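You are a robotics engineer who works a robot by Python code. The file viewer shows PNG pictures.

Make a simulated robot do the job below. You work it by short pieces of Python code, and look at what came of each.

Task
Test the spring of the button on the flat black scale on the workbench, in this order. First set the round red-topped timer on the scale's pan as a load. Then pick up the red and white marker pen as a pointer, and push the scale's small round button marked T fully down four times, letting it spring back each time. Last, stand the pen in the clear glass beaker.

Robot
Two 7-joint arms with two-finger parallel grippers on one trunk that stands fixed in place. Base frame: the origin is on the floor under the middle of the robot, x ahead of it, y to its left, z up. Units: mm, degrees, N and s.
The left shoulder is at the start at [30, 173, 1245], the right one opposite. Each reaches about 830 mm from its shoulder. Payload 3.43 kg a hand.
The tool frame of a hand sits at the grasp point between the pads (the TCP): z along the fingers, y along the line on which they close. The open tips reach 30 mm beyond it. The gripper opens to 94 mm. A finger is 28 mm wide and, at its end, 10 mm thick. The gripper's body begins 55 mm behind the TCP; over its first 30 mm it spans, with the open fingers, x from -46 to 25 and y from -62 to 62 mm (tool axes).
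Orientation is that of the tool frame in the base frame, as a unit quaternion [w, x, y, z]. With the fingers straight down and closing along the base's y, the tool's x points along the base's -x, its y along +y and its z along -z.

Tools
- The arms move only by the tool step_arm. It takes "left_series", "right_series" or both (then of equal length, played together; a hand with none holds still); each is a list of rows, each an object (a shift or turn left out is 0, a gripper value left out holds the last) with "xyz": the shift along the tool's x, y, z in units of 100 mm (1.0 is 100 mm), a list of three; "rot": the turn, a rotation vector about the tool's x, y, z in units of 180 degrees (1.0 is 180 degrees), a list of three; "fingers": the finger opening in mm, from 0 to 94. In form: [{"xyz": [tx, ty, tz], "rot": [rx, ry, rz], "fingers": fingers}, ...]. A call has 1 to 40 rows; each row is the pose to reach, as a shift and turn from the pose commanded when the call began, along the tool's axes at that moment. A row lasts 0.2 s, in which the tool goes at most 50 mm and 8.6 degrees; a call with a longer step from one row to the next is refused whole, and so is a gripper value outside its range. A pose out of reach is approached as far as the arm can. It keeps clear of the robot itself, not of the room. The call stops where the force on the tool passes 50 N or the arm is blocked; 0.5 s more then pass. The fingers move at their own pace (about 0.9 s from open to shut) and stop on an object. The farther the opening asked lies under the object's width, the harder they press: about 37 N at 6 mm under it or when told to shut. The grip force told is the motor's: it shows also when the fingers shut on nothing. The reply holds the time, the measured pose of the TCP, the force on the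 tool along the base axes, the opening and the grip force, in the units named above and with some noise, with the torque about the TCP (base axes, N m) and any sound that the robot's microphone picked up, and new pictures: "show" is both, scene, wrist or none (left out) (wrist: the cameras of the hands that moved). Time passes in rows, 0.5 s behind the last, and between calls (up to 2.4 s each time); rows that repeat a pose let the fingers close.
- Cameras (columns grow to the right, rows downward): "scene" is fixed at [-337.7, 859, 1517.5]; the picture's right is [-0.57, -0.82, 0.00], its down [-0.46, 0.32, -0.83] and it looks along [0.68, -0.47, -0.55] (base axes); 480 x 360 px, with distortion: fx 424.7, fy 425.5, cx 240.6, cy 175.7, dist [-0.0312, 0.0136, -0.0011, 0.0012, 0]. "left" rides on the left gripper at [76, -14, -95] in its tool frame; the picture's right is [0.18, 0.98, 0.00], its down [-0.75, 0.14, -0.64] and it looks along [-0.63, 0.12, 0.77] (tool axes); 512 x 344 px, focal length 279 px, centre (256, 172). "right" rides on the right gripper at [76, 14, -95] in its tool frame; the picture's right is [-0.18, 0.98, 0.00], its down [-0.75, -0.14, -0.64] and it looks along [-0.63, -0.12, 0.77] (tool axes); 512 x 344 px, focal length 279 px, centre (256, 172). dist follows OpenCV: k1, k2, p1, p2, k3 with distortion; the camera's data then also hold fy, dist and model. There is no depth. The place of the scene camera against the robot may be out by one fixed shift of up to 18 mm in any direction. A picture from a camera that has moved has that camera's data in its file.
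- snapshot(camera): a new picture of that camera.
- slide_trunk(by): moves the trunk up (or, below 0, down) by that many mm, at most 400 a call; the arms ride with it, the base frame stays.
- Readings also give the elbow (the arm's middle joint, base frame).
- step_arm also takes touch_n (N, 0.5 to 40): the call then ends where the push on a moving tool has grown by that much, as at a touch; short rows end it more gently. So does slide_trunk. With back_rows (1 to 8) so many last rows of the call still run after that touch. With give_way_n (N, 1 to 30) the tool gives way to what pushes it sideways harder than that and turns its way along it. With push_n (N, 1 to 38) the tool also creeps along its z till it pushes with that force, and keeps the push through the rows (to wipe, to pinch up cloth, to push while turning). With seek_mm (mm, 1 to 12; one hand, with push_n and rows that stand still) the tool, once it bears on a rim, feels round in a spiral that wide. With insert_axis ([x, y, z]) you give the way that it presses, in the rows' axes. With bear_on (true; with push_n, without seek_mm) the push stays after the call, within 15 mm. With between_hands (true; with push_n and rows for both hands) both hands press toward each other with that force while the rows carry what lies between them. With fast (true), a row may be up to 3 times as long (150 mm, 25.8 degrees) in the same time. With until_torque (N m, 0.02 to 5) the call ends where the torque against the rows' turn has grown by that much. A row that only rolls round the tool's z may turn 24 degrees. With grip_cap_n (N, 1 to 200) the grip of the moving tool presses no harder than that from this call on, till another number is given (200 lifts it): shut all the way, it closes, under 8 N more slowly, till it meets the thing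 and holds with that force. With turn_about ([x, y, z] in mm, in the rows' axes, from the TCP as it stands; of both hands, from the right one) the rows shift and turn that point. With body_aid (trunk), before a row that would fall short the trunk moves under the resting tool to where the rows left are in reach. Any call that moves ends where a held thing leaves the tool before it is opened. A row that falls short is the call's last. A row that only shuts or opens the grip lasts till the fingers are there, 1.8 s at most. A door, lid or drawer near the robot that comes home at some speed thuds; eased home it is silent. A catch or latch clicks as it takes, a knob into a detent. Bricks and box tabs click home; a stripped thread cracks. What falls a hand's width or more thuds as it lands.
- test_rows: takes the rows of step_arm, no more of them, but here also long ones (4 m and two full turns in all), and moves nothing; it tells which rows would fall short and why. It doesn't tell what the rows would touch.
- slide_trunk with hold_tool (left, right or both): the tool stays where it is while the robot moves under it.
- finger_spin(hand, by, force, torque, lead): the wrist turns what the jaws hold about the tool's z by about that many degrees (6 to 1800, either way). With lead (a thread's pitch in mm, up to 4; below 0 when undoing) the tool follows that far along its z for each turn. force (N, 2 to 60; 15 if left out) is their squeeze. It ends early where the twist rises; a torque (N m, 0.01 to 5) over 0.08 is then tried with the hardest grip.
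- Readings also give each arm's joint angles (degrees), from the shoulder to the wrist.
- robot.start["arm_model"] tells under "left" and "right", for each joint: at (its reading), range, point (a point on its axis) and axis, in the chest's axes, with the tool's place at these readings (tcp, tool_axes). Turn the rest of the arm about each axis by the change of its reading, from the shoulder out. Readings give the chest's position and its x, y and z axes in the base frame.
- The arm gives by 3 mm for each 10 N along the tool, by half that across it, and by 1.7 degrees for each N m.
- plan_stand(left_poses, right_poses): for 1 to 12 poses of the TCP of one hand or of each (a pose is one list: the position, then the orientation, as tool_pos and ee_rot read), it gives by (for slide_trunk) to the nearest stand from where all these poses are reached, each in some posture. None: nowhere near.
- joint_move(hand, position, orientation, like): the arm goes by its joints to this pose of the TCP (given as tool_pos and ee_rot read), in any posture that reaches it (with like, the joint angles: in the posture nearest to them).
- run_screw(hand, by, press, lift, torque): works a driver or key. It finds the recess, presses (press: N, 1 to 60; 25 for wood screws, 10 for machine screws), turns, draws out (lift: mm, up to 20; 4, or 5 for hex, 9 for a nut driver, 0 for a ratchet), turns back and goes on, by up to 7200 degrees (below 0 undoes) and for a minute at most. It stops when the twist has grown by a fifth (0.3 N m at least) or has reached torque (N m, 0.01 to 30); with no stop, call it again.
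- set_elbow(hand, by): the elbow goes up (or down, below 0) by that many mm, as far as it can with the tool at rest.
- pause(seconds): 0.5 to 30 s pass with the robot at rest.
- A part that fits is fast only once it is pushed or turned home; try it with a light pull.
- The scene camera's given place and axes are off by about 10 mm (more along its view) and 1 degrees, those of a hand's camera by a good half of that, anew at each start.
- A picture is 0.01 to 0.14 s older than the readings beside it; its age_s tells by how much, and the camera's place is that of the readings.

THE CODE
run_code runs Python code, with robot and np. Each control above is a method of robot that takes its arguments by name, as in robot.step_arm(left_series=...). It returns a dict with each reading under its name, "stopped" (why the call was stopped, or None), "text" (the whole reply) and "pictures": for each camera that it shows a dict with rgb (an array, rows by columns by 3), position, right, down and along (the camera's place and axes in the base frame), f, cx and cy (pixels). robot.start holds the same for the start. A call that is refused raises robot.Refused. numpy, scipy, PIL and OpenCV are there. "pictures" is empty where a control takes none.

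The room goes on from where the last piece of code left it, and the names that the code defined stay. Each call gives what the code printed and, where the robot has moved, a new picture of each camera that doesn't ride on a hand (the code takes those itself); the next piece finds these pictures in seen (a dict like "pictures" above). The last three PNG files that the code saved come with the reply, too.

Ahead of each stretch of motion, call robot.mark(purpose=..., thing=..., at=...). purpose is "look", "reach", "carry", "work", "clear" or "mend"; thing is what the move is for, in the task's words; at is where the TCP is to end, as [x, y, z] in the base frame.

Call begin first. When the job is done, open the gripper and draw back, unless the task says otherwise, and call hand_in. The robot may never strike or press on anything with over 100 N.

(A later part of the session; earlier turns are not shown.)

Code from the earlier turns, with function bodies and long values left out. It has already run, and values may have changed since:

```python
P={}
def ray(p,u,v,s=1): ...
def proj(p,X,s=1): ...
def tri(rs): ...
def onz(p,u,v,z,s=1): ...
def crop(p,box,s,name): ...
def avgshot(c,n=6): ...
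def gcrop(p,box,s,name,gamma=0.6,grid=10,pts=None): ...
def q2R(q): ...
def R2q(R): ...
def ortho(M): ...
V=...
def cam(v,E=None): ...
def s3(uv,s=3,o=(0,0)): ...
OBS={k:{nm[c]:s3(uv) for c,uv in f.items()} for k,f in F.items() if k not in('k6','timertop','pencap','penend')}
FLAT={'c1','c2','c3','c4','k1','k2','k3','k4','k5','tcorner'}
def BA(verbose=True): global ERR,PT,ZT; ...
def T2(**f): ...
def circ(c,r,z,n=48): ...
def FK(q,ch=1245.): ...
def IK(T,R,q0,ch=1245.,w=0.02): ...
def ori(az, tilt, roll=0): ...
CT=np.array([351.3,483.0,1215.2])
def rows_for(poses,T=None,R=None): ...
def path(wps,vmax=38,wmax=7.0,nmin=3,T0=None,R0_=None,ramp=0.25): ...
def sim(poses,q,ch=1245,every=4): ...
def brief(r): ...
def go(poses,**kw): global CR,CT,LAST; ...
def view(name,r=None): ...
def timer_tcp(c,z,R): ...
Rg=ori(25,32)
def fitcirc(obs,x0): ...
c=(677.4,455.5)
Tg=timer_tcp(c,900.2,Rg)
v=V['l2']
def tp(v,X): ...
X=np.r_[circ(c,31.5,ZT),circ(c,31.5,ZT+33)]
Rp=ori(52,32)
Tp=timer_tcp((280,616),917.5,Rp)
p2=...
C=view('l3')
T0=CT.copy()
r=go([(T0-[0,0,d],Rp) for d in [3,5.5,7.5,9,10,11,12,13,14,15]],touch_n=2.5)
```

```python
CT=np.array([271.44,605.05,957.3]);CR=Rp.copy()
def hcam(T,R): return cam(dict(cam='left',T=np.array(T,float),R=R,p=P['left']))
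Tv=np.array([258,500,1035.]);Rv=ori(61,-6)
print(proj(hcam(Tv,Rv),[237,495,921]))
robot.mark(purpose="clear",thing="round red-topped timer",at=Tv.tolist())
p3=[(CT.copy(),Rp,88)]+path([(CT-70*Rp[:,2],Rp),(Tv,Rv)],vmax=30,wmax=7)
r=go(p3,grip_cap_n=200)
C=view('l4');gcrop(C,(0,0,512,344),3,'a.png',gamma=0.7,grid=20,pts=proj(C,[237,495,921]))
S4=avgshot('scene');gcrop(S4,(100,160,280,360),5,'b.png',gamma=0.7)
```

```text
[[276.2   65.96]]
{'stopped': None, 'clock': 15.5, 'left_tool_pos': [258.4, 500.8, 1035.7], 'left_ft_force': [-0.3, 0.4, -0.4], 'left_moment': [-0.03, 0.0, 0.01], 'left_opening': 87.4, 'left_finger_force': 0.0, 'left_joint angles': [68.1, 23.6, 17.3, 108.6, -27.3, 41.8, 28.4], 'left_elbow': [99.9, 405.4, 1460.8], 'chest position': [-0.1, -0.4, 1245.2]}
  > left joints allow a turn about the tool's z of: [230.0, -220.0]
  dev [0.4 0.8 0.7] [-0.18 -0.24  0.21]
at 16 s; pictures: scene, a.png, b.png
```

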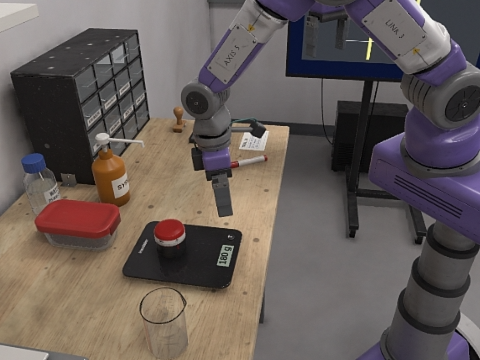

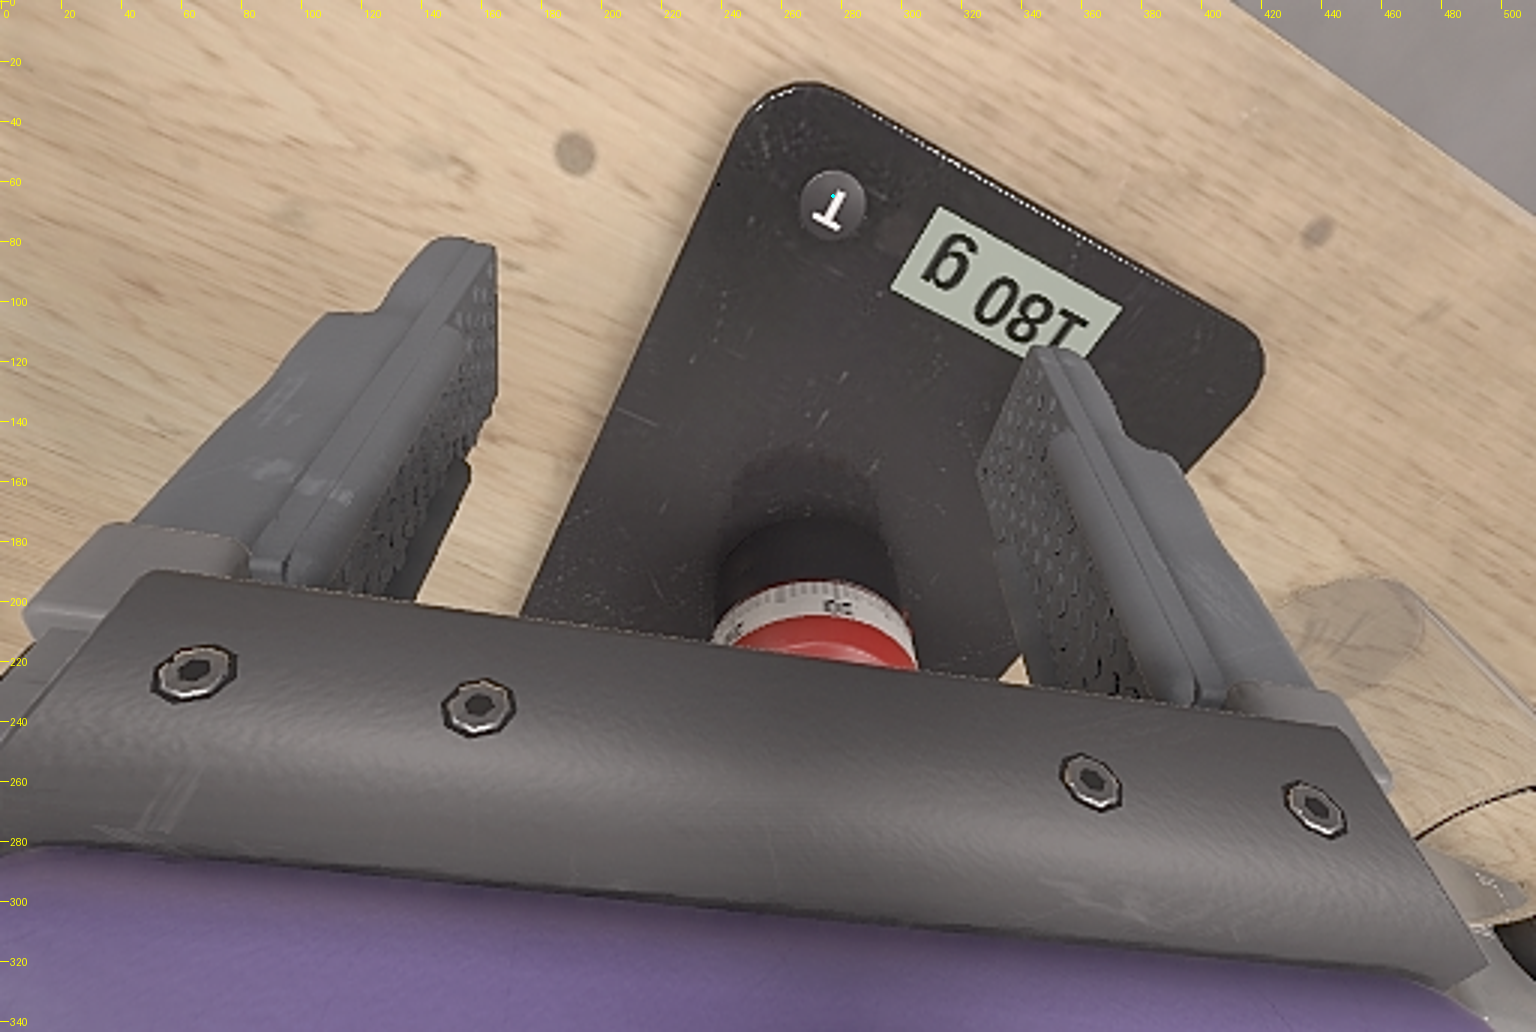

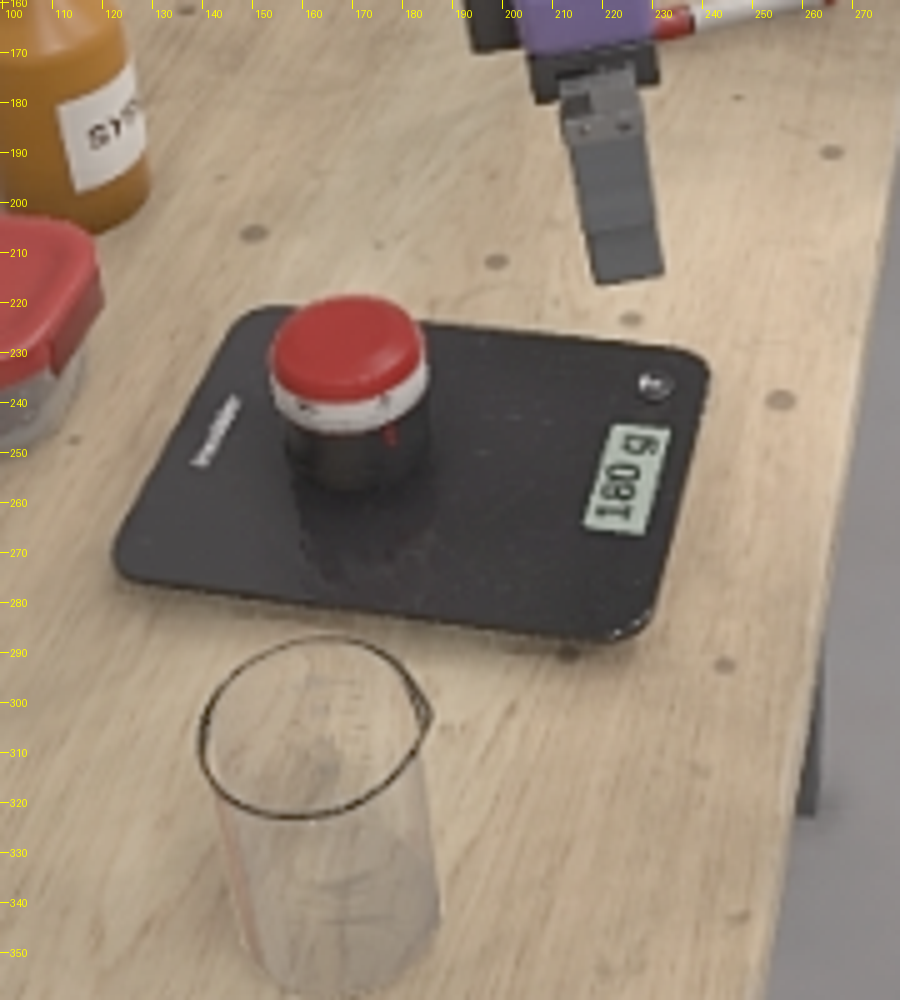

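```python
o=(100,160)
OBS['k7']={'l4':s3((575,154)),'s':s3((630,318),5,o)}
OBS['k8']={'l4':s3((1317,232)),'s':s3((725,665),5,o)}
OBS['k1']['l3']=s3((108,265))
OBS['d1']={'l4':s3((939,206)),'s':s3((670,428),5,o)}
OBS['d2']={'l4':s3((890,288)),'s':s3((611,424),5,o)}
OBS['d3']={'l4':s3((1123,306)),'s':s3((643,535),5,o)}
OBS['T']={'l4':s3((831,209)),'s':s3((652,382),5,o)}
FLAT|={'k7','k8'}
BA()
C=cam('l4');S=cam('s');L0=cam('l0');Rr=cam('r0')
gcrop(C,(255,45,305,90),20,'a.png',gamma=0.6,grid=5)
gcrop(S4,(218,224,244,248),36,'b.png',gamma=0.5,grid=5)
gcrop(Rr,(370,10,495,50),12,'c.png',gamma=0.8,grid=5)
rim=[('s',s3(u,5,o)) for u in [(201,745),(215,697),(260,655),(328,637),(380,653),(410,755),(360,803),(295,819),(235,802)]]+[('l4',s3(u)) for u in [(1420,835),(1460,810),(1500,795),(1532,788)]]
print(fitcirc(rim,[90,718,1000,36]))
```

```text
c1 [511.18 191.77 900.17] ['s', 'l0', 'r0'] [0.9  0.94 0.12]
c2 [600.03 103.82 900.18] ['s', 'l0', 'r0'] [0.23 0.34 0.13]
c3 [652.89 156.67 900.17] ['s', 'r0'] [0.14 0.11]
c4 [563.52 245.13 900.12] ['s', 'r0'] [0.62 0.39]
k1 [460.12 580.37 900.19] ['s', 'l0', 'l3'] [0.42 0.72 0.52]
k2 [372.97 495.48 900.15] ['s', 'l0'] [0.29 0.32]
k3 [417.08 320.85 900.16] ['s', 'l0'] [0.04 0.05]
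k4 [676.44 520.03 900.19] ['s', 'l0', 'l1'] [0.17 0.82 0.63]
k5 [373.73 706.07 900.15] ['s', 'l0'] [0.16 0.34]
tcorner [587.96  30.37 900.16] ['s', 'r0'] [0.28 0.4 ]
penring [482.76 305.37 912.22] ['s', 'l0', 'r0'] [0.63 0.35 0.41]
pump [ 470.48  569.61 1066.76] ['s', 'l0'] [0.08 0.11]
mark [648.13 468.33 925.12] ['l1', 'l0', 's'] [0.31 1.1  0.2 ]
cab [630.2  656.96 900.18] ['l1', 's'] [0.98 1.23]
k7 [299.18 468.19 900.19] ['l4', 's'] [0.23 0.42]
k8 [109.7  551.75 900.14] ['l4', 's'] [0.21 0.22]
d1 [211.77 506.05 919.48] ['l4', 's'] [0.1 0.1]
d2 [228.65 523.44 918.27] ['l4', 's'] [0.27 0.27]
d3 [169.03 548.3  917.57] ['l4', 's'] [0.05 0.05]
T [237.93 497.59 921.77] ['l4', 's'] [0.21 0.23]
{'scene': array([ 0.83, 11.23,  5.37,  0.47,  0.28,  0.82]), 'left': array([-4.72,  3.63, -1.51,  0.2 , -0.36, -0.35]), 'right': array([ 3.94, -0.62,  3.61, -0.15, -0.22, -0.06])} [900.17  13.57  29.89  25.   -63.34  20.83  38.01] sd [3.45 2.5  3.51 0.17 0.18 0.13 0.51 0.33 0.73 0.19 0.13 0.1  0.56 0.47 0.78 0.24 0.18 0.13 1.2 ]
(array([ 98.5 , 718.54, 993.22,  34.81]), array([-0.4 , -0.32,  0.28,  0.63, -0.46, -0.27,  0.31,  0.37, -0.04, -0.02,  0.27,  0.04, -0.37]))
at 16 s; pictures: a.png, b.png, c.png
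```

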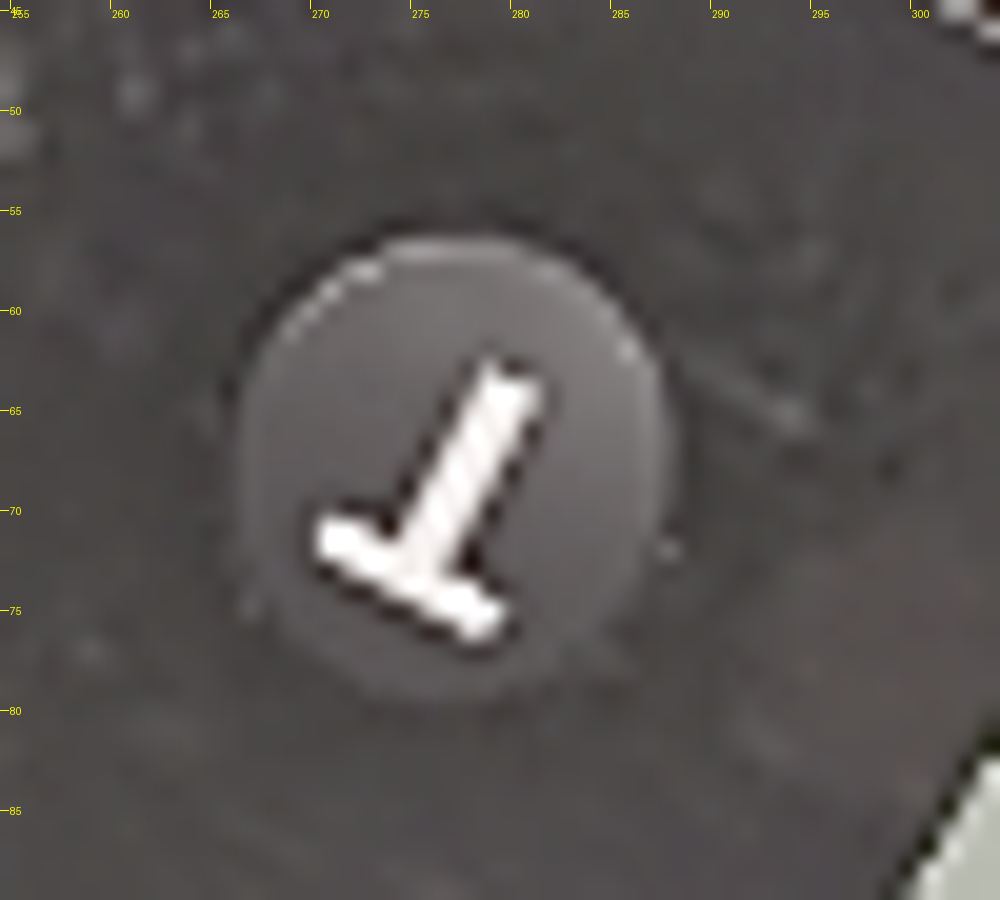

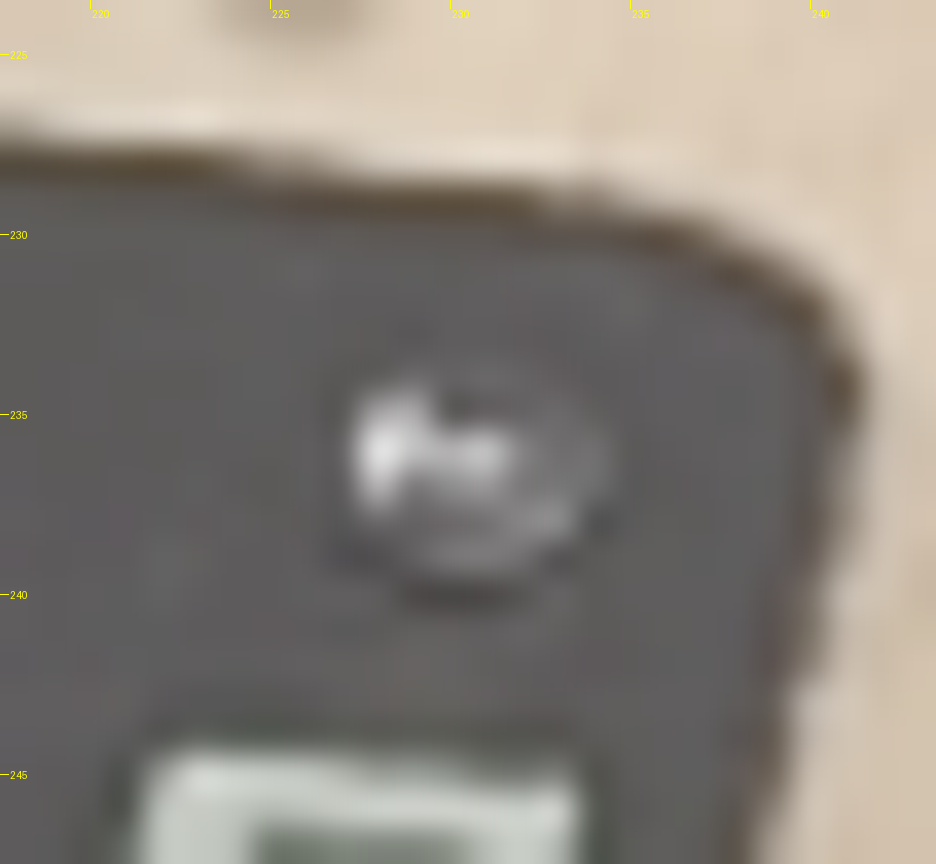

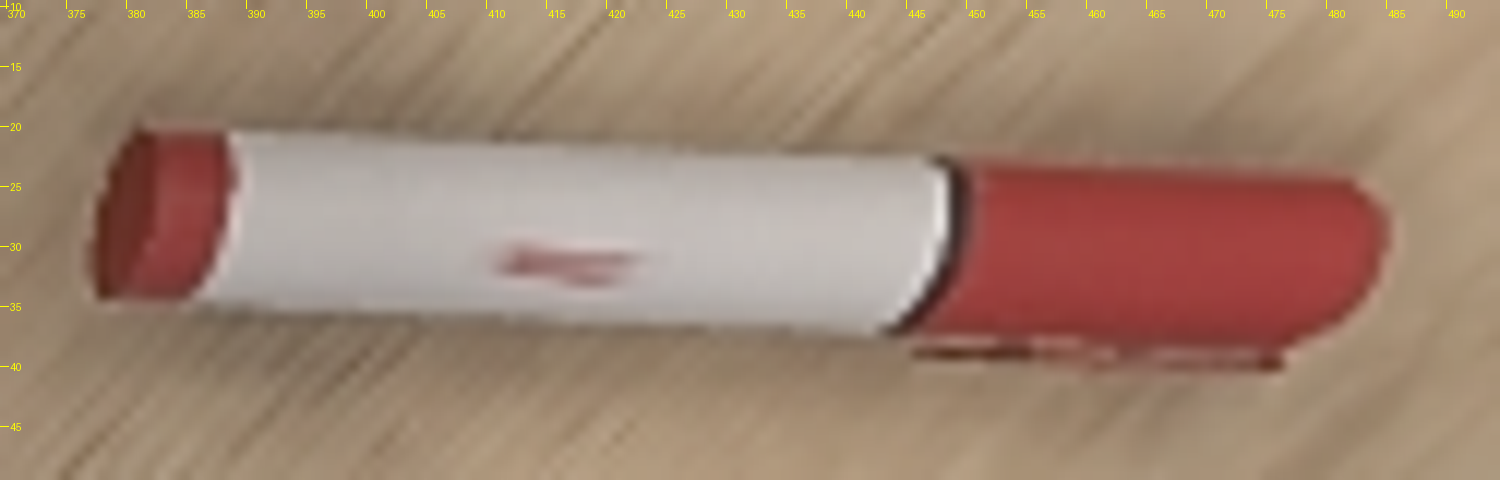

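```python
BTN=onz(C,277.1,68.1,921.5);print('btn',BTN,np.linalg.norm(onz(C,266.2,67.5,921.5)-onz(C,288.2,67.5,921.5)))
tail=tri([ray(Rr,379.8,27.4),ray(L0,186,192,3),ray(S,799,473,3)]);print('tail',tail)
cap=tri([ray(Rr,483.5,31.5),ray(S,665,502,3)]);print('cap',cap)
for z in (909.5,): 
    a=onz(Rr,379.8,27.4,z);b=onz(Rr,480,31.7,z);print(a,b,np.degrees(np.arctan2(*(b-a)[[1,0]])),onz(Rr,420,21.5,z)-onz(Rr,417,36.3,z))
    a=onz(L0,186,192,z,3);b=onz(L0,371,262,z,3);print(a,b,np.degrees(np.arctan2(*(b-a)[[1,0]])))
az=77.5;f=np.array([np.cos(np.radians(az)),np.sin(np.radians(az)),0])
Rb=ori(az,-40);corner=np.r_[(tail[0]+115*f)[:2],901.7];Tb=corner-Rb@np.array([-14,0,30]);print(Tb)
p4=path([([400,385,1025],ori(71,-27)),(Tb+[0,0,50],Rb)],vmax=36)
q=sim(p4,np.array(LAST['left_joint angles']));q=sim([(Tb,Rb)],q)
sp=PT['pump']
print('wrist-spout',[round(np.linalg.norm(p[0]-205*p[1][:,2]-sp)) for p in p4+[(Tb,Rb)]])
tipT=Rb.T@(np.r_[tail[0][:2],909.5]-Tb);print('tip in tool',tipT)
for azk in (100,110,120):
    Rk=ori(azk,48);Tk=BTN-Rk@tipT
    p5=path([(Tb+[-3,-12,55],Rb),(np.array([380,370,1075]),ori((az+azk)/2,5)),(Tk+[0,0,25],Rk)],T0=Tb,R0_=Rb)
    print(azk,'tip z',[round((p[0]+p[1]@tipT)[2]) for p in p5])
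    q2=sim(p5+[(Tk,Rk)],q,every=3)
    Rz=ori(azk,50);Tz=np.array([98.5,718.5,903])-Rz@tipT
    q2=sim(path([(Tk+[0,0,60],Rk),(Tz+[0,0,115],Rz),(Tz,Rz)],T0=Tk,R0_=Rk),q2)
    print(robot.test_rows(left_series=rows_for([(Tb+[0,0,50],Rb),(Tb,Rb)]+p5+[(Tk,Rk),(Tk+[0,0,60],Rk),(Tz+[0,0,115],Rz),(Tz,Rz)]))['text'])
```

```text
btn [237.48 497.   921.5 ] 16.546585677721602
tail (array([465.11, 220.27, 908.33]), array([1.01, 0.65, 0.66]))
cap (array([493.46, 352.5 , 911.68]), array([0.18, 0.18]))
[463.86 219.24 909.5 ] [493.83 349.69 909.5 ] 77.06009330791963 [-17.96   0.65   0.  ]
[464.91 221.58 909.5 ] [484.09 304.43 909.5 ] 76.96333135820117
[491.85 340.9  933.68]
   0 [ 263.  495. 1035.] [ 67.  24.  17. 108. -27.  43.  30.] 0.0
   4 [ 356.  414. 1030.] [ 55.  35.  20.  96. -20.  57.  43.] 0.0
   8 [469. 350. 997.] [ 45.  59.  23.  65. -10.  75.  52.] 0.0
   10 [492. 341. 984.] [43. 65. 23. 55. -9. 79. 53.] 0.0
   0 [492. 341. 934.] [ 43.  72.  22.  49. -10.  78.  50.] 0.0
wrist-spout [266, 255, 235, 217, 199, 183, 169, 154, 140, 135, 134, 114]
tip in tool [79.11 -0.   97.95]
100 tip z [917, 939, 966, 972, 977, 980, 981, 979, 973, 966, 959, 954, 950, 948, 947, 946, 946]
   0 [492. 339. 941.] [ 43.  71.  23.  51. -10.  78.  51.] 0.0
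   3 [ 479.  331. 1015.] [ 42.  53.  22.  73. -11.  67.  60.] 0.0
   6 [ 428.  349. 1061.] [ 36.  33.  14.  98. -22.  50.  75.] 0.0
   9 [ 368.  376. 1075.] [ 25.  21.   2. 118. -47.  39. 103.] 0.0
   12 [ 306.  421. 1074.] [ 18.  18.  -8. 131. -80.  43. 138.] 0.0
   15 [ 246.  473. 1071.] [  20.   22.  -14.  138. -104.   55.  163.] 0.0
   17 [ 241.  477. 1046.] [  25.   27.  -11.  138. -110.   57.  170.] 0.0
   0 [ 241.  477. 1053.] [  25.   26.  -11.  138. -109.   57.  168.] 0.0
   4 [ 199.  544. 1128.] [  30.    8.  -16.  137. -109.   49.  149.] 0.0
   8 [ 118.  671. 1140.] [  45.   10.  -27.  122. -124.   28.  145.] 0.0
   12 [ 103.  695. 1034.] [  62.   28.  -15.  116. -147.   34.  170.] 0.0
   13 [ 103.  695. 1027.] [  64.   29.  -13.  116. -147.   35.  170.] 0.0
every row is in reach
110 tip z [917, 938, 966, 972, 977, 980, 981, 980, 976, 970, 963, 957, 953, 950, 948, 947, 946, 946]
   0 [492. 339. 941.] [ 43.  71.  23.  51. -10.  78.  51.] 0.0
   3 [ 481.  331. 1013.] [ 42.  54.  22.  72. -11.  68.  60.] 0.0
   6 [ 435.  346. 1058.] [ 37.  34.  14.  96. -20.  51.  75.] 0.0
   9 [ 379.  371. 1075.] [ 26.  22.   3. 115. -40.  40. 101.] 0.0
   12 [ 323.  408. 1075.] [ 17.  20.  -8. 125. -66.  44. 132.] 0.0
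   15 [ 262.  462. 1072.] [ 16.  23. -15. 132. -88.  53. 157.] 0.0
   18 [ 244.  478. 1046.] [ 18.  30. -17. 132. -96.  55. 168.] 0.0
   0 [ 244.  478. 1053.] [ 17.  28. -17. 132. -95.  55. 166.] 0.0
   4 [ 202.  545. 1128.] [ 22.  12. -22. 132. -96.  52. 147.] 0.0
   8 [ 122.  672. 1140.] [  37.   13.  -32.  118. -104.   32.  137.] 0.0
   12 [ 107.  696. 1034.] [  50.   31.  -26.  112. -127.   32.  165.] 0.0
   13 [ 107.  696. 1027.] [  51.   33.  -25.  112. -128.   32.  166.] 0.0
every row is in reach
120 tip z [917, 939, 967, 973, 977, 980, 981, 980, 976, 970, 963, 957, 953, 950, 948, 947, 946, 946]
   0 [492. 339. 941.] [ 43.  71.  23.  51. -10.  78.  51.] 0.0
   3 [ 480.  331. 1014.] [ 42.  53.  22.  72. -10.  67.  61.] 0.0
   6 [ 434.  347. 1059.] [ 36.  34.  14.  97. -19.  51.  78.] 0.0
   9 [ 378.  371. 1075.] [ 25.  22.   1. 115. -40.  40. 106.] 0.0
   12 [ 324.  409. 1075.] [ 16.  22.  -9. 122. -61.  47. 134.] 0.0
   15 [ 264.  463. 1072.] [ 14.  26. -17. 126. -77.  55. 155.] 0.0
   18 [ 247.  480. 1046.] [ 16.  32. -20. 126. -83.  55. 164.] 0.0
   0 [ 247.  480. 1053.] [ 15.  31. -20. 126. -82.  56. 162.] 0.0
   4 [ 206.  546. 1128.] [ 19.  16. -24. 125. -83.  56. 146.] 0.0
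   8 [ 126.  674. 1140.] [ 35.  17. -32. 112. -88.  38. 131.] 0.0
   12 [ 111.  698. 1034.] [  44.   35.  -32.  107. -104.   31.  154.] 0.0
   13 [ 111.  698. 1027.] [  44.   36.  -31.  107. -105.   31.  156.] 0.0
every row is in reach
at 16 s; pictures: scene
```

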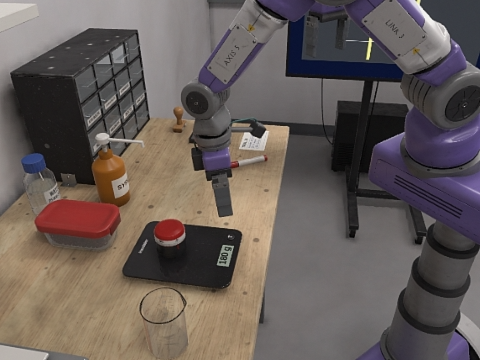

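```python
az=77.1;f=np.array([np.cos(np.radians(az)),np.sin(np.radians(az)),0]);tl=np.array([464.4,220.3,909.5])
Rb=ori(az,-40);corner=np.r_[(tl+115*f)[:2],901.7];Tb=corner-Rb@np.array([-14,0,30])
p4=path([([400,385,1025],ori(71,-27)),(Tb+[0,0,45],Rb)],vmax=36)
robot.mark(purpose="reach",thing="red and white marker pen",at=Tb.tolist())
r=go([(a,b,48) for a,b in p4])
C=view('l5');n=np.array([-f[1],f[0],0])
X=np.array([tl+f*d+n*s for d in np.linspace(0,137,15) for s in(-9.3,0,9.3)])
gcrop(C,(0,0,512,344),3,'a.png',gamma=0.7,grid=20,pts=proj(C,X))
```

```text
{'stopped': None, 'clock': 18.1, 'left_tool_pos': [492.6, 340.5, 978.4], 'left_ft_force': [-0.6, 0.1, 0.0], 'left_moment': [-0.02, 0.0, -0.03], 'left_opening': 47.5, 'left_finger_force': 0.0, 'left_joint angles': [41.7, 65.4, 20.9, 54.7, -6.9, 78.9, 51.3], 'left_elbow': [267.1, 390.2, 1278.7], 'chest position': [-0.2, -0.4, 1245.2]}
  > left joints allow a turn about the tool's z of: [240.0, -140.0]
  dev [ 0.62 -0.24 -0.28] [0.07 0.03 0.18]
at 18 s; pictures: scene, a.png
```

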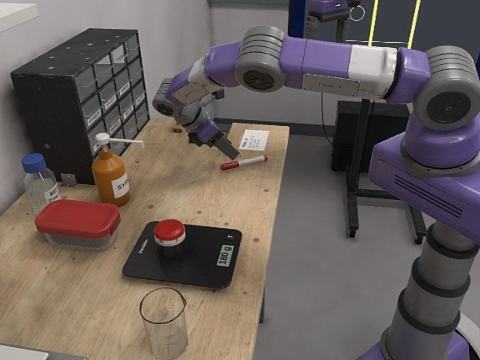

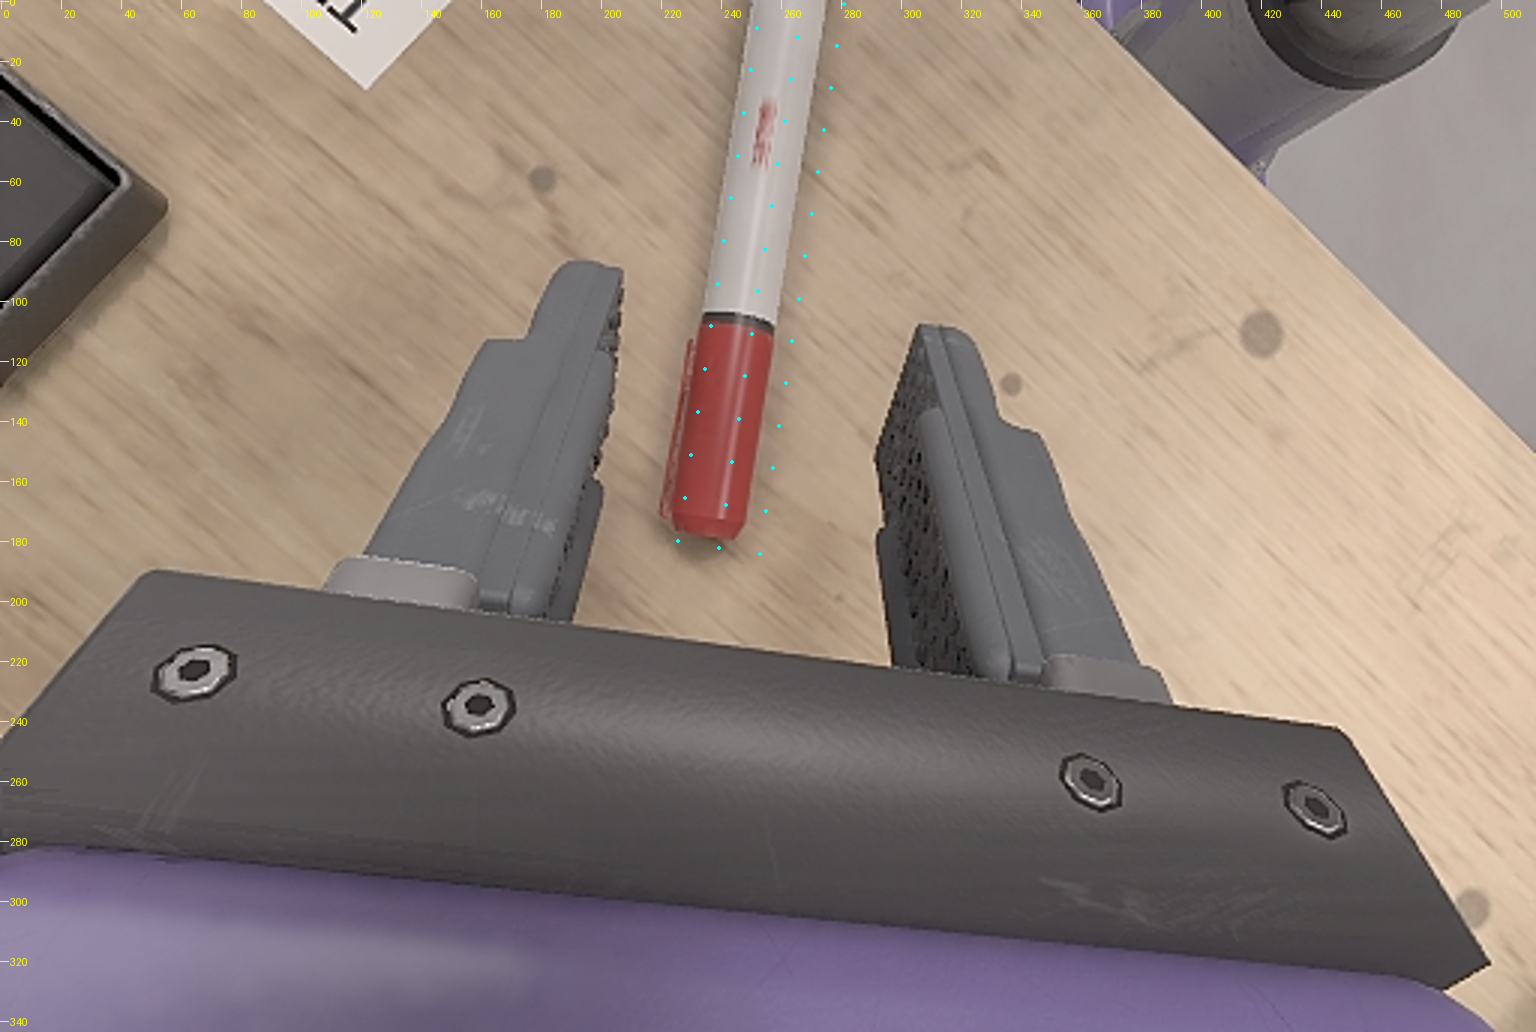

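```python
OBS['c4']['l5']=s3((366,89));OBS['k3']['l5']=s3((1011,384))
OBS['k9']={'l5':s3((542,179)),'r0':s3((1222,196))}
OBS['k10']={'l5':s3((1261,333)),'s':s3((832,152),5,o)}
OBS['k7']['l5']=s3((1472,908))
FLAT|={'k9','k10'};OBS.pop('penring')
BA()
C=cam('l5');S=cam('s');L0=cam('l0');Rr=cam('r0')
E=[[onz(C,*u,908.5,3) for u in pr] for pr in [((753,2),(824,12)),((705,305),(777,317)),((700,322),(774,335)),((673,505),(747,516))]]
for a,b in E: print((a+b)/2,np.linalg.norm(a-b))
m=[(a+b)/2 for a,b in E];d=m[-1]-m[0];print(np.degrees(np.arctan2(d[1],d[0])))
print('capend',onz(C,706,536,908.5,3),'clip',onz(C,660,510,908.5,3),onz(C,688,340,908.5,3))
print('tail',tri([ray(Rr,379.8,27.4),ray(L0,186,192,3),ray(S,799,473,3)]))
print('btn',onz(cam('l4'),277.1,68.1,921.5))
```

```text
r0 r0 tip -1 1 [-0.8  -1.25]
c1 [513.46 191.33 898.65] ['s', 'l0', 'r0'] [1.   0.84 0.14]
c2 [602.84 102.84 898.65] ['s', 'l0', 'r0'] [0.15 0.34 0.23]
c3 [656.28 155.8  898.65] ['s', 'r0'] [0.09 0.12]
c4 [566.61 244.72 898.6 ] ['s', 'r0', 'l5'] [0.73 0.17 0.1 ]
k1 [462.41 581.29 898.72] ['s', 'l0', 'l3'] [0.52 0.36 1.23]
k2 [374.02 496.07 898.62] ['s', 'l0'] [0.34 0.39]
k3 [418.85 320.08 898.62] ['s', 'l0', 'l5'] [0.17 0.53 0.33]
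k4 [678.22 521.82 898.7 ] ['s', 'l0', 'l1'] [0.3  0.65 0.77]
k5 [374.57 707.8  898.63] ['s', 'l0'] [0.12 0.21]
tcorner [590.65  28.99 898.63] ['s', 'r0'] [0.26 0.36]
pump [ 471.67  570.54 1066.26] ['s', 'l0'] [0.08 0.11]
mark [649.25 469.34 924.25] ['l1', 'l0', 's'] [0.12 0.78 0.25]
cab [630.42 659.18 899.75] ['l1', 's'] [1.04 1.36]
k7 [299.82 468.04 898.58] ['l4', 's', 'l5'] [1.16 0.35 1.49]
k8 [108.57 552.65 898.65] ['l4', 's'] [0.26 0.22]
d1 [211.49 506.67 918.32] ['l4', 's'] [0.14 0.15]
d2 [228.46 524.2  917.16] ['l4', 's'] [0.2 0.2]
d3 [168.38 549.16 916.57] ['l4', 's'] [0.12 0.11]
T [237.86 498.17 920.58] ['l4', 's'] [0.25 0.28]
k9 [529.01 266.13 898.64] ['l5', 'r0'] [0.19 0.39]
k10 [350.87 310.45 898.63] ['l5', 's'] [0.07 0.15]
{'scene': array([-3.14, 12.07,  6.99,  0.47,  0.17,  0.83]), 'left': array([-4.27,  3.27, -1.72,  0.03, -0.25, -0.36]), 'right': array([ 4.53, -0.07,  3.65, -0.44, -0.39,  0.06])} [898.64  13.61  29.68  24.52 -63.09  21.23  38.72] sd [2.61 2.48 3.36 0.16 0.15 0.13 0.47 0.29 0.67 0.14 0.1  0.09 0.49 0.41 0.68 0.16 0.15 0.12 0.83]
[469.99 232.41 908.5 ] 16.409161793004625
[485.86 301.04 908.5 ] 16.590101633260204
[487.06 304.96 908.5 ] 17.06274120348377
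[496.18 345.82 908.5 ] 16.96438284014349
76.99279631474032
capend [497.55 351.52 908.5 ] clip [507.45 344.88 908.5 ] [498.38 307.02 908.5 ]
tail (array([466.94, 219.93, 907.03]), array([0.52, 0.62, 0.46]))
btn [237.43 497.3  921.5 ]
at 18 s; pictures: none, as the robot has not moved
```

```python
az=77.0;f=np.array([np.cos(np.radians(az)),np.sin(np.radians(az)),0]);n=np.array([-f[1],f[0],0]);tl=np.array([467.1,219.9,907.5])
Rb=ori(az,-40);corner=np.r_[(tl+114*f-0.3*n)[:2],900.4];Tb=corner-Rb@np.array([-14,0,30])
robot.mark(purpose="reach",thing="red and white marker pen",at=Tb.tolist())
r=go([(Tb+[0,0,h],Rb) for h in (34,20,10,5,2.5,1,0)],touch_n=3)
if not r['stopped']:
    r=go([(CT,CR,0)])
C=view('l6')
X=np.array([tl+f*d+n*s for d in np.linspace(0,135,15) for s in(-8.3,0,8.3)])
gcrop(C,(0,0,512,344),3,'a.png',gamma=0.7,grid=20,pts=proj(C,X))
S6=avgshot('scene');gcrop(S6,(190,120,290,190),12,'b.png',gamma=0.7)
```

```text
{'stopped': None, 'clock': 20.8, 'left_tool_pos': [494.5, 339.7, 933.2], 'left_ft_force': [-0.9, -1.0, -0.4], 'left_moment': [0.01, 0.03, 0.03], 'left_opening': 47.5, 'left_finger_force': 0.1, 'left_joint angles': [41.2, 72.7, 19.6, 47.5, -7.4, 78.7, 49.0], 'left_elbow': [276.6, 383.7, 1236.8], 'chest position': [-0.1, -0.5, 1245.2]}
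  > left joints allow a turn about the tool's z of: [240.0, -140.0]
  dev [-0.46  0.45  0.82] [0.07 0.03 0.28]
{'stopped': None, 'clock': 21.8, 'left_tool_pos': [494.2, 339.2, 933.1], 'left_ft_force': [0.7, 0.5, -0.2], 'left_moment': [0.05, 0.0, 0.01], 'left_opening': 18.7, 'left_finger_force': 37.0, 'left_joint angles': [41.2, 72.6, 19.5, 47.7, -7.4, 78.6, 49.1], 'left_elbow': [276.6, 383.7, 1236.8], 'chest position': [-0.1, -0.5, 1245.2]}
  > left joints allow a turn about the tool's z of: [240.0, -140.0]
  dev [-0.76 -0.05  0.72] [0.07 0.03 0.28]
at 22 s; pictures: scene, a.png, b.png
```

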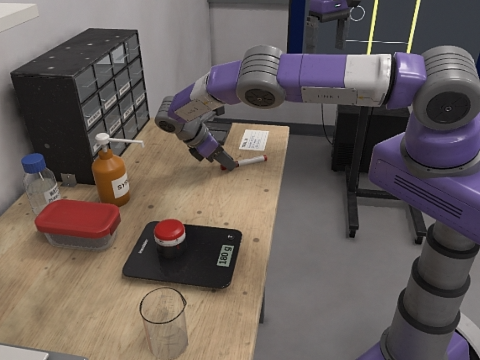

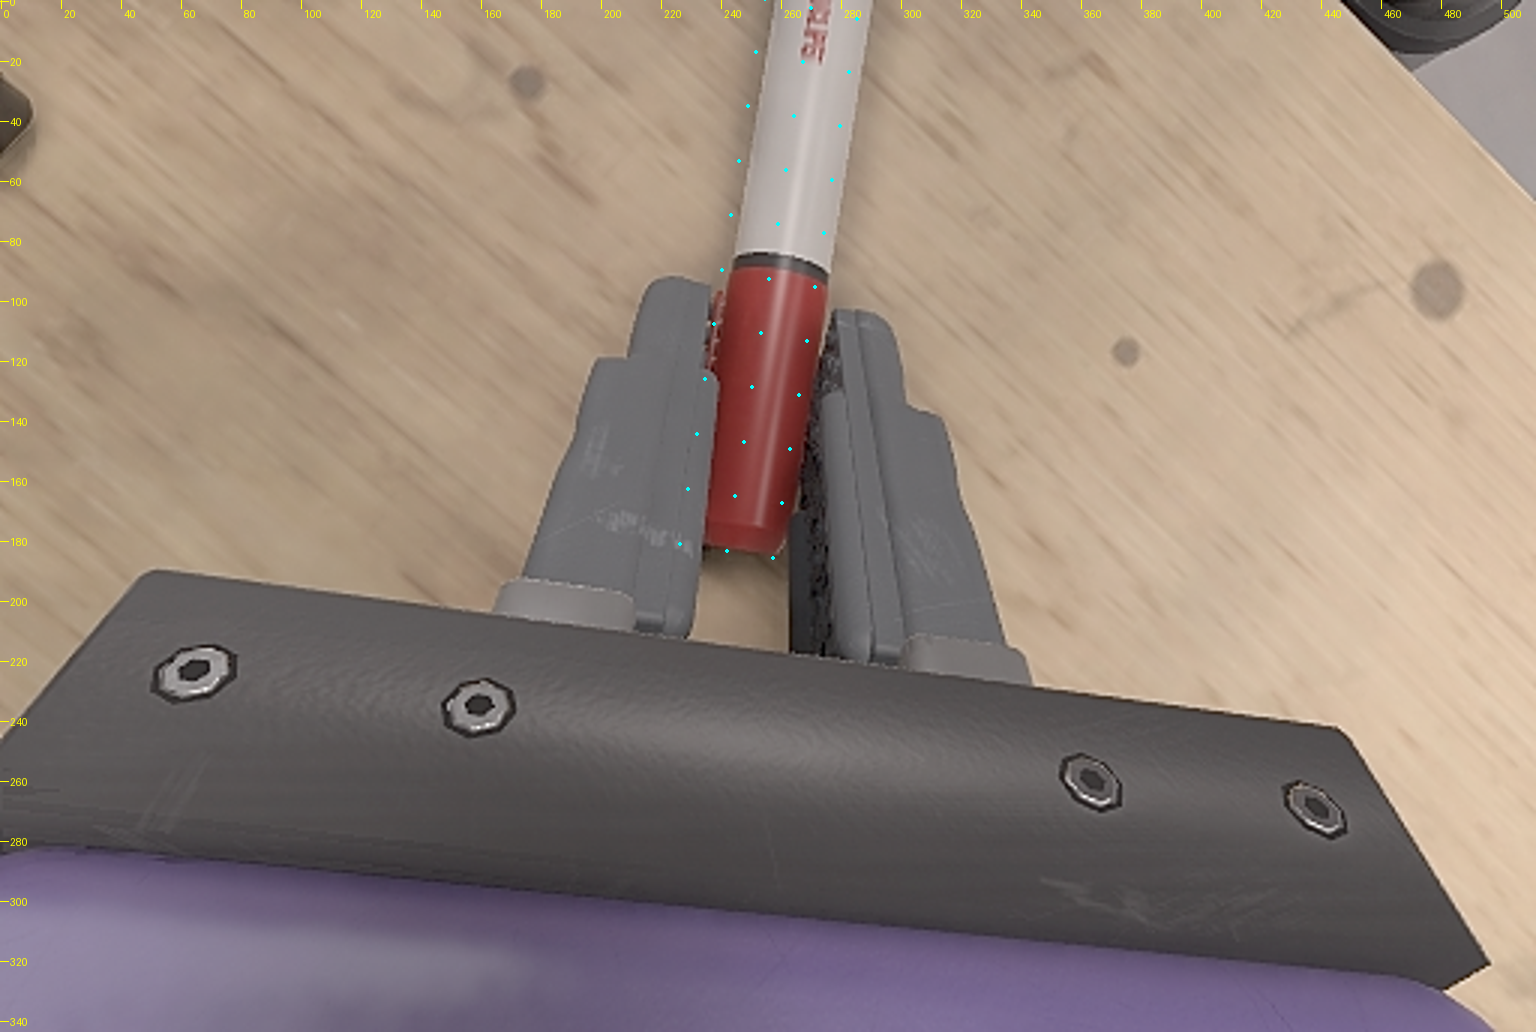

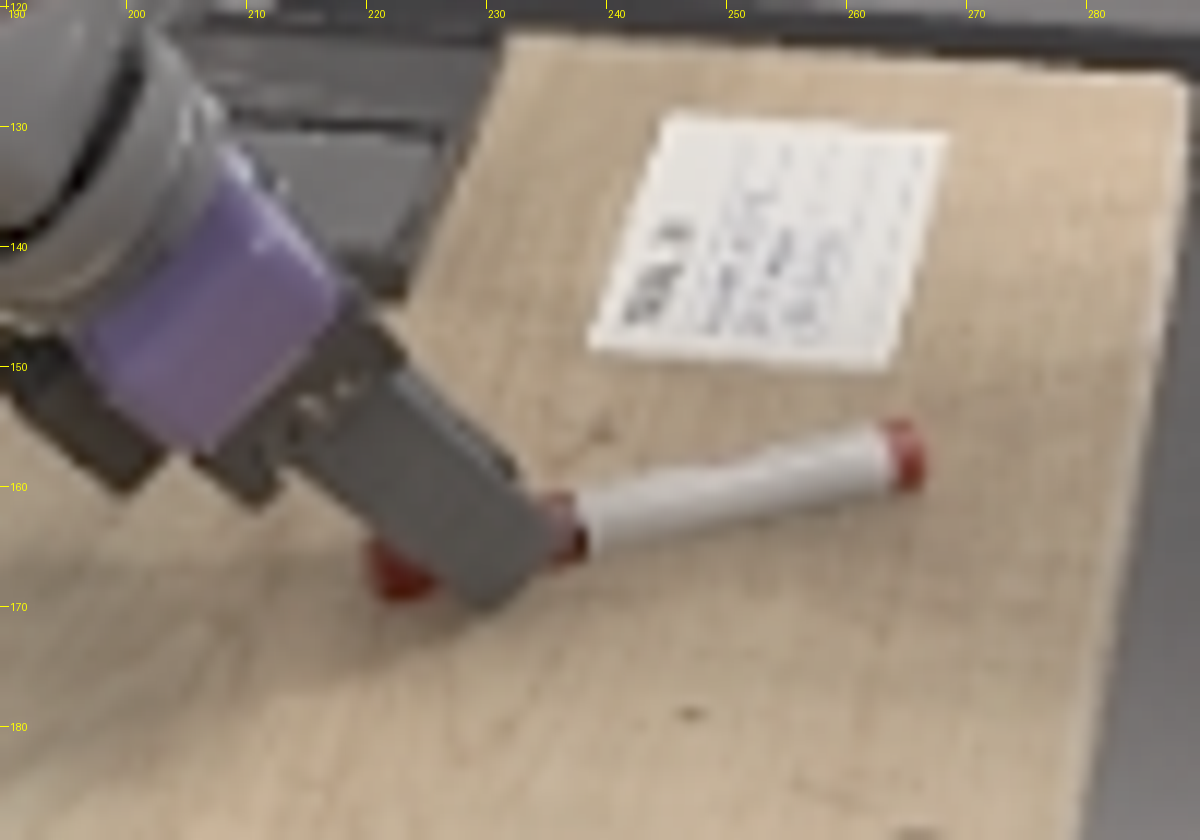

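```python
OBS['k9']['l6']=s3((527,83));OBS['k3']['l6']=s3((1126,352));OBS['k10']['l6']=s3((1437,290))
V['l6']['T']=np.array([494.4,339.4,933.1])
BA(False)
C=cam('l6');S=cam('s');v=V['l6'];zp=ZT+8.7
E=[[onz(C,*u,zp,3) for u in pr] for pr in [((772,2),(870,16)),((735,255),(831,270))]]
m=[(a+b)/2 for a,b in E];d=m[0]-m[1];d/=np.linalg.norm(d);print(m,[np.linalg.norm(a-b) for a,b in E],np.degrees(np.arctan2(-d[1],-d[0])))
tl2=m[0]+d*((tl-m[0])@d);tipT=v['R'].T@(tl2-v['T']);axT=v['R'].T@d;print(tl2,tipT,axT)
print(proj(S,tl2))
print(PT['T'],PT['d1'],PT['d2'],PT['d3'])
BTN=onz(cam('l4'),277.1,68.1,ZT+21.5);print(BTN)
print(fitcirc(rim,[90,718,1000,36])[0])
q=np.array(LAST['left_joint angles'])
for azk,azz in ((0,30),(15,45),(120,120),(130,130)):
    Rk=ori(azk,47);Tk=BTN-Rk@tipT
    p5=path([(Tb+[-3,-12,55],Rb),(np.array([380,385,1075]),ori((az+azk)/2,5)),(Tk+[0,0,25],Rk)],T0=Tb,R0_=Rb)
    print(azk,len(p5))
    q2=sim(p5+[(Tk,Rk)],q,every=3)
    Rz=ori(azz,50);Tz=np.array([98.5,718.5,903])-Rz@tipT
    q2=sim(path([(Tk+[0,0,60],Rk),(Tz+[0,0,115],Rz),(Tz,Rz)],T0=Tk,R0_=Rk),q2)
    print(robot.test_rows(left_series=rows_for(p5+[(Tk,Rk),(Tk+[0,0,60],Rk),(Tz+[0,0,115],Rz),(Tz,Rz)]))['text'])
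```

```text
{'scene': array([-1.92, 11.88,  6.95,  0.46,  0.21,  0.81]), 'left': array([-4.45,  3.29, -1.96,  0.1 , -0.25, -0.35]), 'right': array([ 4.37, -0.16,  3.37, -0.35, -0.35,  0.03])} [899.31  13.6   29.57  24.43 -63.29  21.21  38.69] sd [2.62 2.47 3.37 0.16 0.15 0.13 0.46 0.29 0.7  0.14 0.1  0.09 0.49 0.42 0.7  0.16 0.15 0.12 0.83]
[array([474.21, 258.21, 908.01]), array([484.13, 302.26, 908.01])] [np.float64(17.49284985225417), np.float64(17.071980961278253)] 77.3017819941704
[465.65 220.23 908.01] [77.87  1.8  97.93] [ 0.77 -0.    0.64]
[[266.05 157.5 ]]
[237.85 497.97 921.13] [211.53 506.46 918.87] [228.47 523.95 917.69] [168.5  548.87 917.09]
[237.42 497.42 920.81]
[ 97.15 719.64 993.47  34.88]
0 21
   0 [495. 337. 939.] [41. 71. 20. 49. -7. 78. 49.] 0.0
   3 [ 485.  329. 1009.] [ 40.  57.  20.  67. -10.  72.  50.] 0.0
   6 [ 451.  346. 1050.] [ 39.  41.  19.  86. -20.  61.  46.] 0.0
   9 [ 403.  372. 1072.] [ 40.  27.  17. 106. -33.  46.  42.] 0.0
   12 [ 354.  400. 1075.] [ 45.  15.  13. 124. -47.  23.  37.] 0.0
   15 [ 299.  438. 1074.] [ 91.  11.  42. 135. -55.  -0.  16.] 0.1
   18 [ 237.  483. 1071.] [111.  15.  37. 133. -98. -28.  25.] 0.0
   21 [ 219.  496. 1045.] [ 113.   23.   34.  129. -101.  -32.   18.] 0.0
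   0 [ 219.  496. 1052.] [ 113.   22.   34.  130. -102.  -33.   19.] 0.0
   4 [ 183.  549. 1125.] [ 118.    9.   31.  125. -107.  -44.   37.] 0.0
   8 [ 104.  666. 1138.] [ 120.   19.   25.  103. -116.  -48.   53.] 0.0
   12 [  78.  704. 1054.] [ 119.   34.   25.   97. -109.  -40.   46.] 0.0
   14 [  78.  704. 1026.] [ 119.   38.   25.   96. -107.  -38.   42.] 0.0
every row is in reach
15 20
   0 [495. 337. 939.] [41. 72. 20. 49. -7. 78. 49.] 0.0
   3 [ 485.  329. 1009.] [ 40.  56.  20.  67. -10.  72.  51.] 0.0
   6 [ 448.  348. 1052.] [ 39.  40.  18.  88. -20.  59.  49.] 0.0
   9 [ 396.  376. 1074.] [ 38.  25.  15. 109. -35.  43.  49.] 0.0
   12 [ 344.  407. 1075.] [ 40.  13.   6. 128. -57.  19.  53.] 0.0
   15 [ 284.  447. 1074.] [ 12.  11. -46. 140. -53. -19.  25.] 0.0
   18 [ 225.  488. 1070.] [ 32.  18. -51. 140. -72. -52.  16.] 0.0
   20 [ 220.  491. 1045.] [ 37.  26. -49. 138. -69. -60.  12.] 0.0
   0 [ 220.  491. 1052.] [ 37.  24. -50. 138. -70. -59.  13.] 0.0
   4 [ 185.  544. 1125.] [ 35.   7. -54. 134. -82. -46.  30.] 0.0
   8 [ 107.  662. 1138.] [ 50.  20. -57. 114. -84. -59.  48.] 0.0
   12 [  82.  700. 1054.] [ 60.  37. -50. 108. -66. -63.  43.] 0.0
   14 [  82.  700. 1026.] [ 62.  41. -48. 106. -63. -65.  41.] 0.0
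every row is in reach
120 18
   0 [495. 337. 940.] [41. 71. 20. 49. -7. 78. 49.] 0.0
   3 [ 483.  330. 1012.] [40. 54. 18. 71. -8. 68. 59.] 0.0
   6 [ 436.  353. 1058.] [ 34.  34.  10.  95. -16.  51.  75.] 0.0
   9 [ 379.  386. 1075.] [ 24.  22.  -2. 113. -36.  40. 100.] 0.0
   12 [ 325.  422. 1075.] [ 14.  22. -13. 121. -59.  44. 129.] 0.0
   15 [ 265.  469. 1071.] [ 11.  26. -22. 125. -76.  52. 153.] 0.0
   18 [ 248.  482. 1045.] [ 12.  33. -24. 125. -81.  52. 162.] 0.0
   0 [ 248.  482. 1052.] [ 12.  31. -24. 126. -80.  53. 161.] 0.0
   4 [ 207.  548. 1127.] [ 15.  16. -29. 125. -82.  54. 145.] 0.0
   8 [ 127.  674. 1139.] [ 31.  18. -37. 112. -86.  37. 131.] 0.0
   12 [ 113.  698. 1033.] [  41.   37.  -36.  107. -103.   29.  155.] 0.0
   13 [ 113.  698. 1026.] [  41.   38.  -35.  106. -104.   29.  157.] 0.0
every row is in reach
130 19
   0 [495. 337. 939.] [41. 71. 20. 49. -7. 78. 49.] 0.0
   3 [ 484.  330. 1011.] [40. 54. 19. 70. -7. 68. 59.] 0.0
   6 [ 442.  350. 1055.] [ 35.  36.  11.  93. -15.  52.  75.] 0.0
   9 [ 388.  380. 1075.] [ 25.  24.  -1. 110. -31.  41.  99.] 0.0
   12 [ 338.  413. 1075.] [ 15.  23. -12. 117. -50.  45. 126.] 0.0
   15 [ 285.  456. 1073.] [ 11.  27. -21. 119. -62.  53. 145.] 0.0
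   18 [ 251.  484. 1070.] [ 11.  31. -26. 119. -67.  57. 155.] 0.0
   19 [ 251.  484. 1045.] [ 12.  35. -26. 119. -68.  54. 158.] 0.0
   0 [ 251.  484. 1052.] [ 11.  34. -26. 119. -68.  55. 157.] 0.0
   4 [ 210.  550. 1127.] [ 15.  20. -30. 118. -71.  57. 143.] 0.0
   8 [ 131.  677. 1139.] [ 32.  22. -36. 105. -72.  43. 126.] 0.0
   12 [ 116.  701. 1033.] [ 39.  40. -37. 100. -79.  32. 141.] 0.0
   13 [ 116.  701. 1026.] [ 39.  41. -37.  99. -79.  32. 142.] 0.0
every row is in reach
at 22 s; pictures: scene
```

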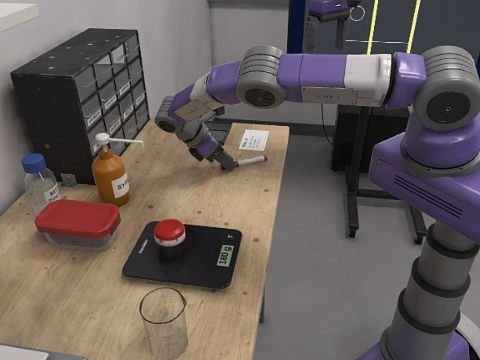

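```python
azk=118;Rk=ori(azk,47);fk=np.array([np.cos(np.radians(azk)),np.sin(np.radians(azk)),0])
Tk=BTN-2.5*fk-Rk@tipT
p5=path([(Tb+[-3,-12,55],ori(78,-37)),(np.array([380,385,1075]),ori((az+azk)/2,7)),(Tk+[8,-7,35],Rk),(Tk+[0,0,12],Rk)],vmax=36,wmax=7.2)
print([round((p[0]+p[1]@tipT)[2]) for p in p5])
t=robot.test_rows(left_series=rows_for(p5))['text'];print(t)
if t.startswith('every'):
    robot.mark(purpose="carry",thing="marker pen to the scale's T button",at=(Tk+[0,0,12]).tolist())
    r=go(p5)
    C=view('l7');v=V['l7'];tip=tp(v,tipT)[0];print(tip)
    gcrop(C,(0,0,512,344),3,'a.png',gamma=0.7,grid=20)
    S7=avgshot('scene');X=np.r_[circ(tip,8.5,tip[2],16),[tp(v,tipT-axT*d)[0] for d in (20,40,60,80,100,135)],[BTN]]
    gcrop(S7,(195,170,275,255),12,'b.png',gamma=0.6,pts=proj(S,X))
```

```text
[913, 932, 957, 964, 969, 973, 975, 974, 972, 966, 962, 958, 956, 954, 954, 956, 939, 933]
every row is in reach
{'stopped': None, 'clock': 25.8, 'left_tool_pos': [247.6, 479.5, 1055.9], 'left_ft_force': [-0.9, 0.3, -0.2], 'left_moment': [0.02, -0.02, 0.03], 'left_opening': 18.7, 'left_finger_force': 37.1, 'left_joint angles': [11.0, 29.8, -24.5, 127.0, -81.9, 52.5, 160.7], 'left_elbow': [212.3, 314.1, 1475.3], 'chest position': [-0.2, -0.5, 1244.9]}
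  > left joints allow a turn about the tool's z of: [330.0, -10.0]
  dev [-1.27 -0.21 -0.65] [-0.3   0.04  0.06]
[237.22 494.34 932.08]
at 26 s; pictures: scene, a.png, b.png
```

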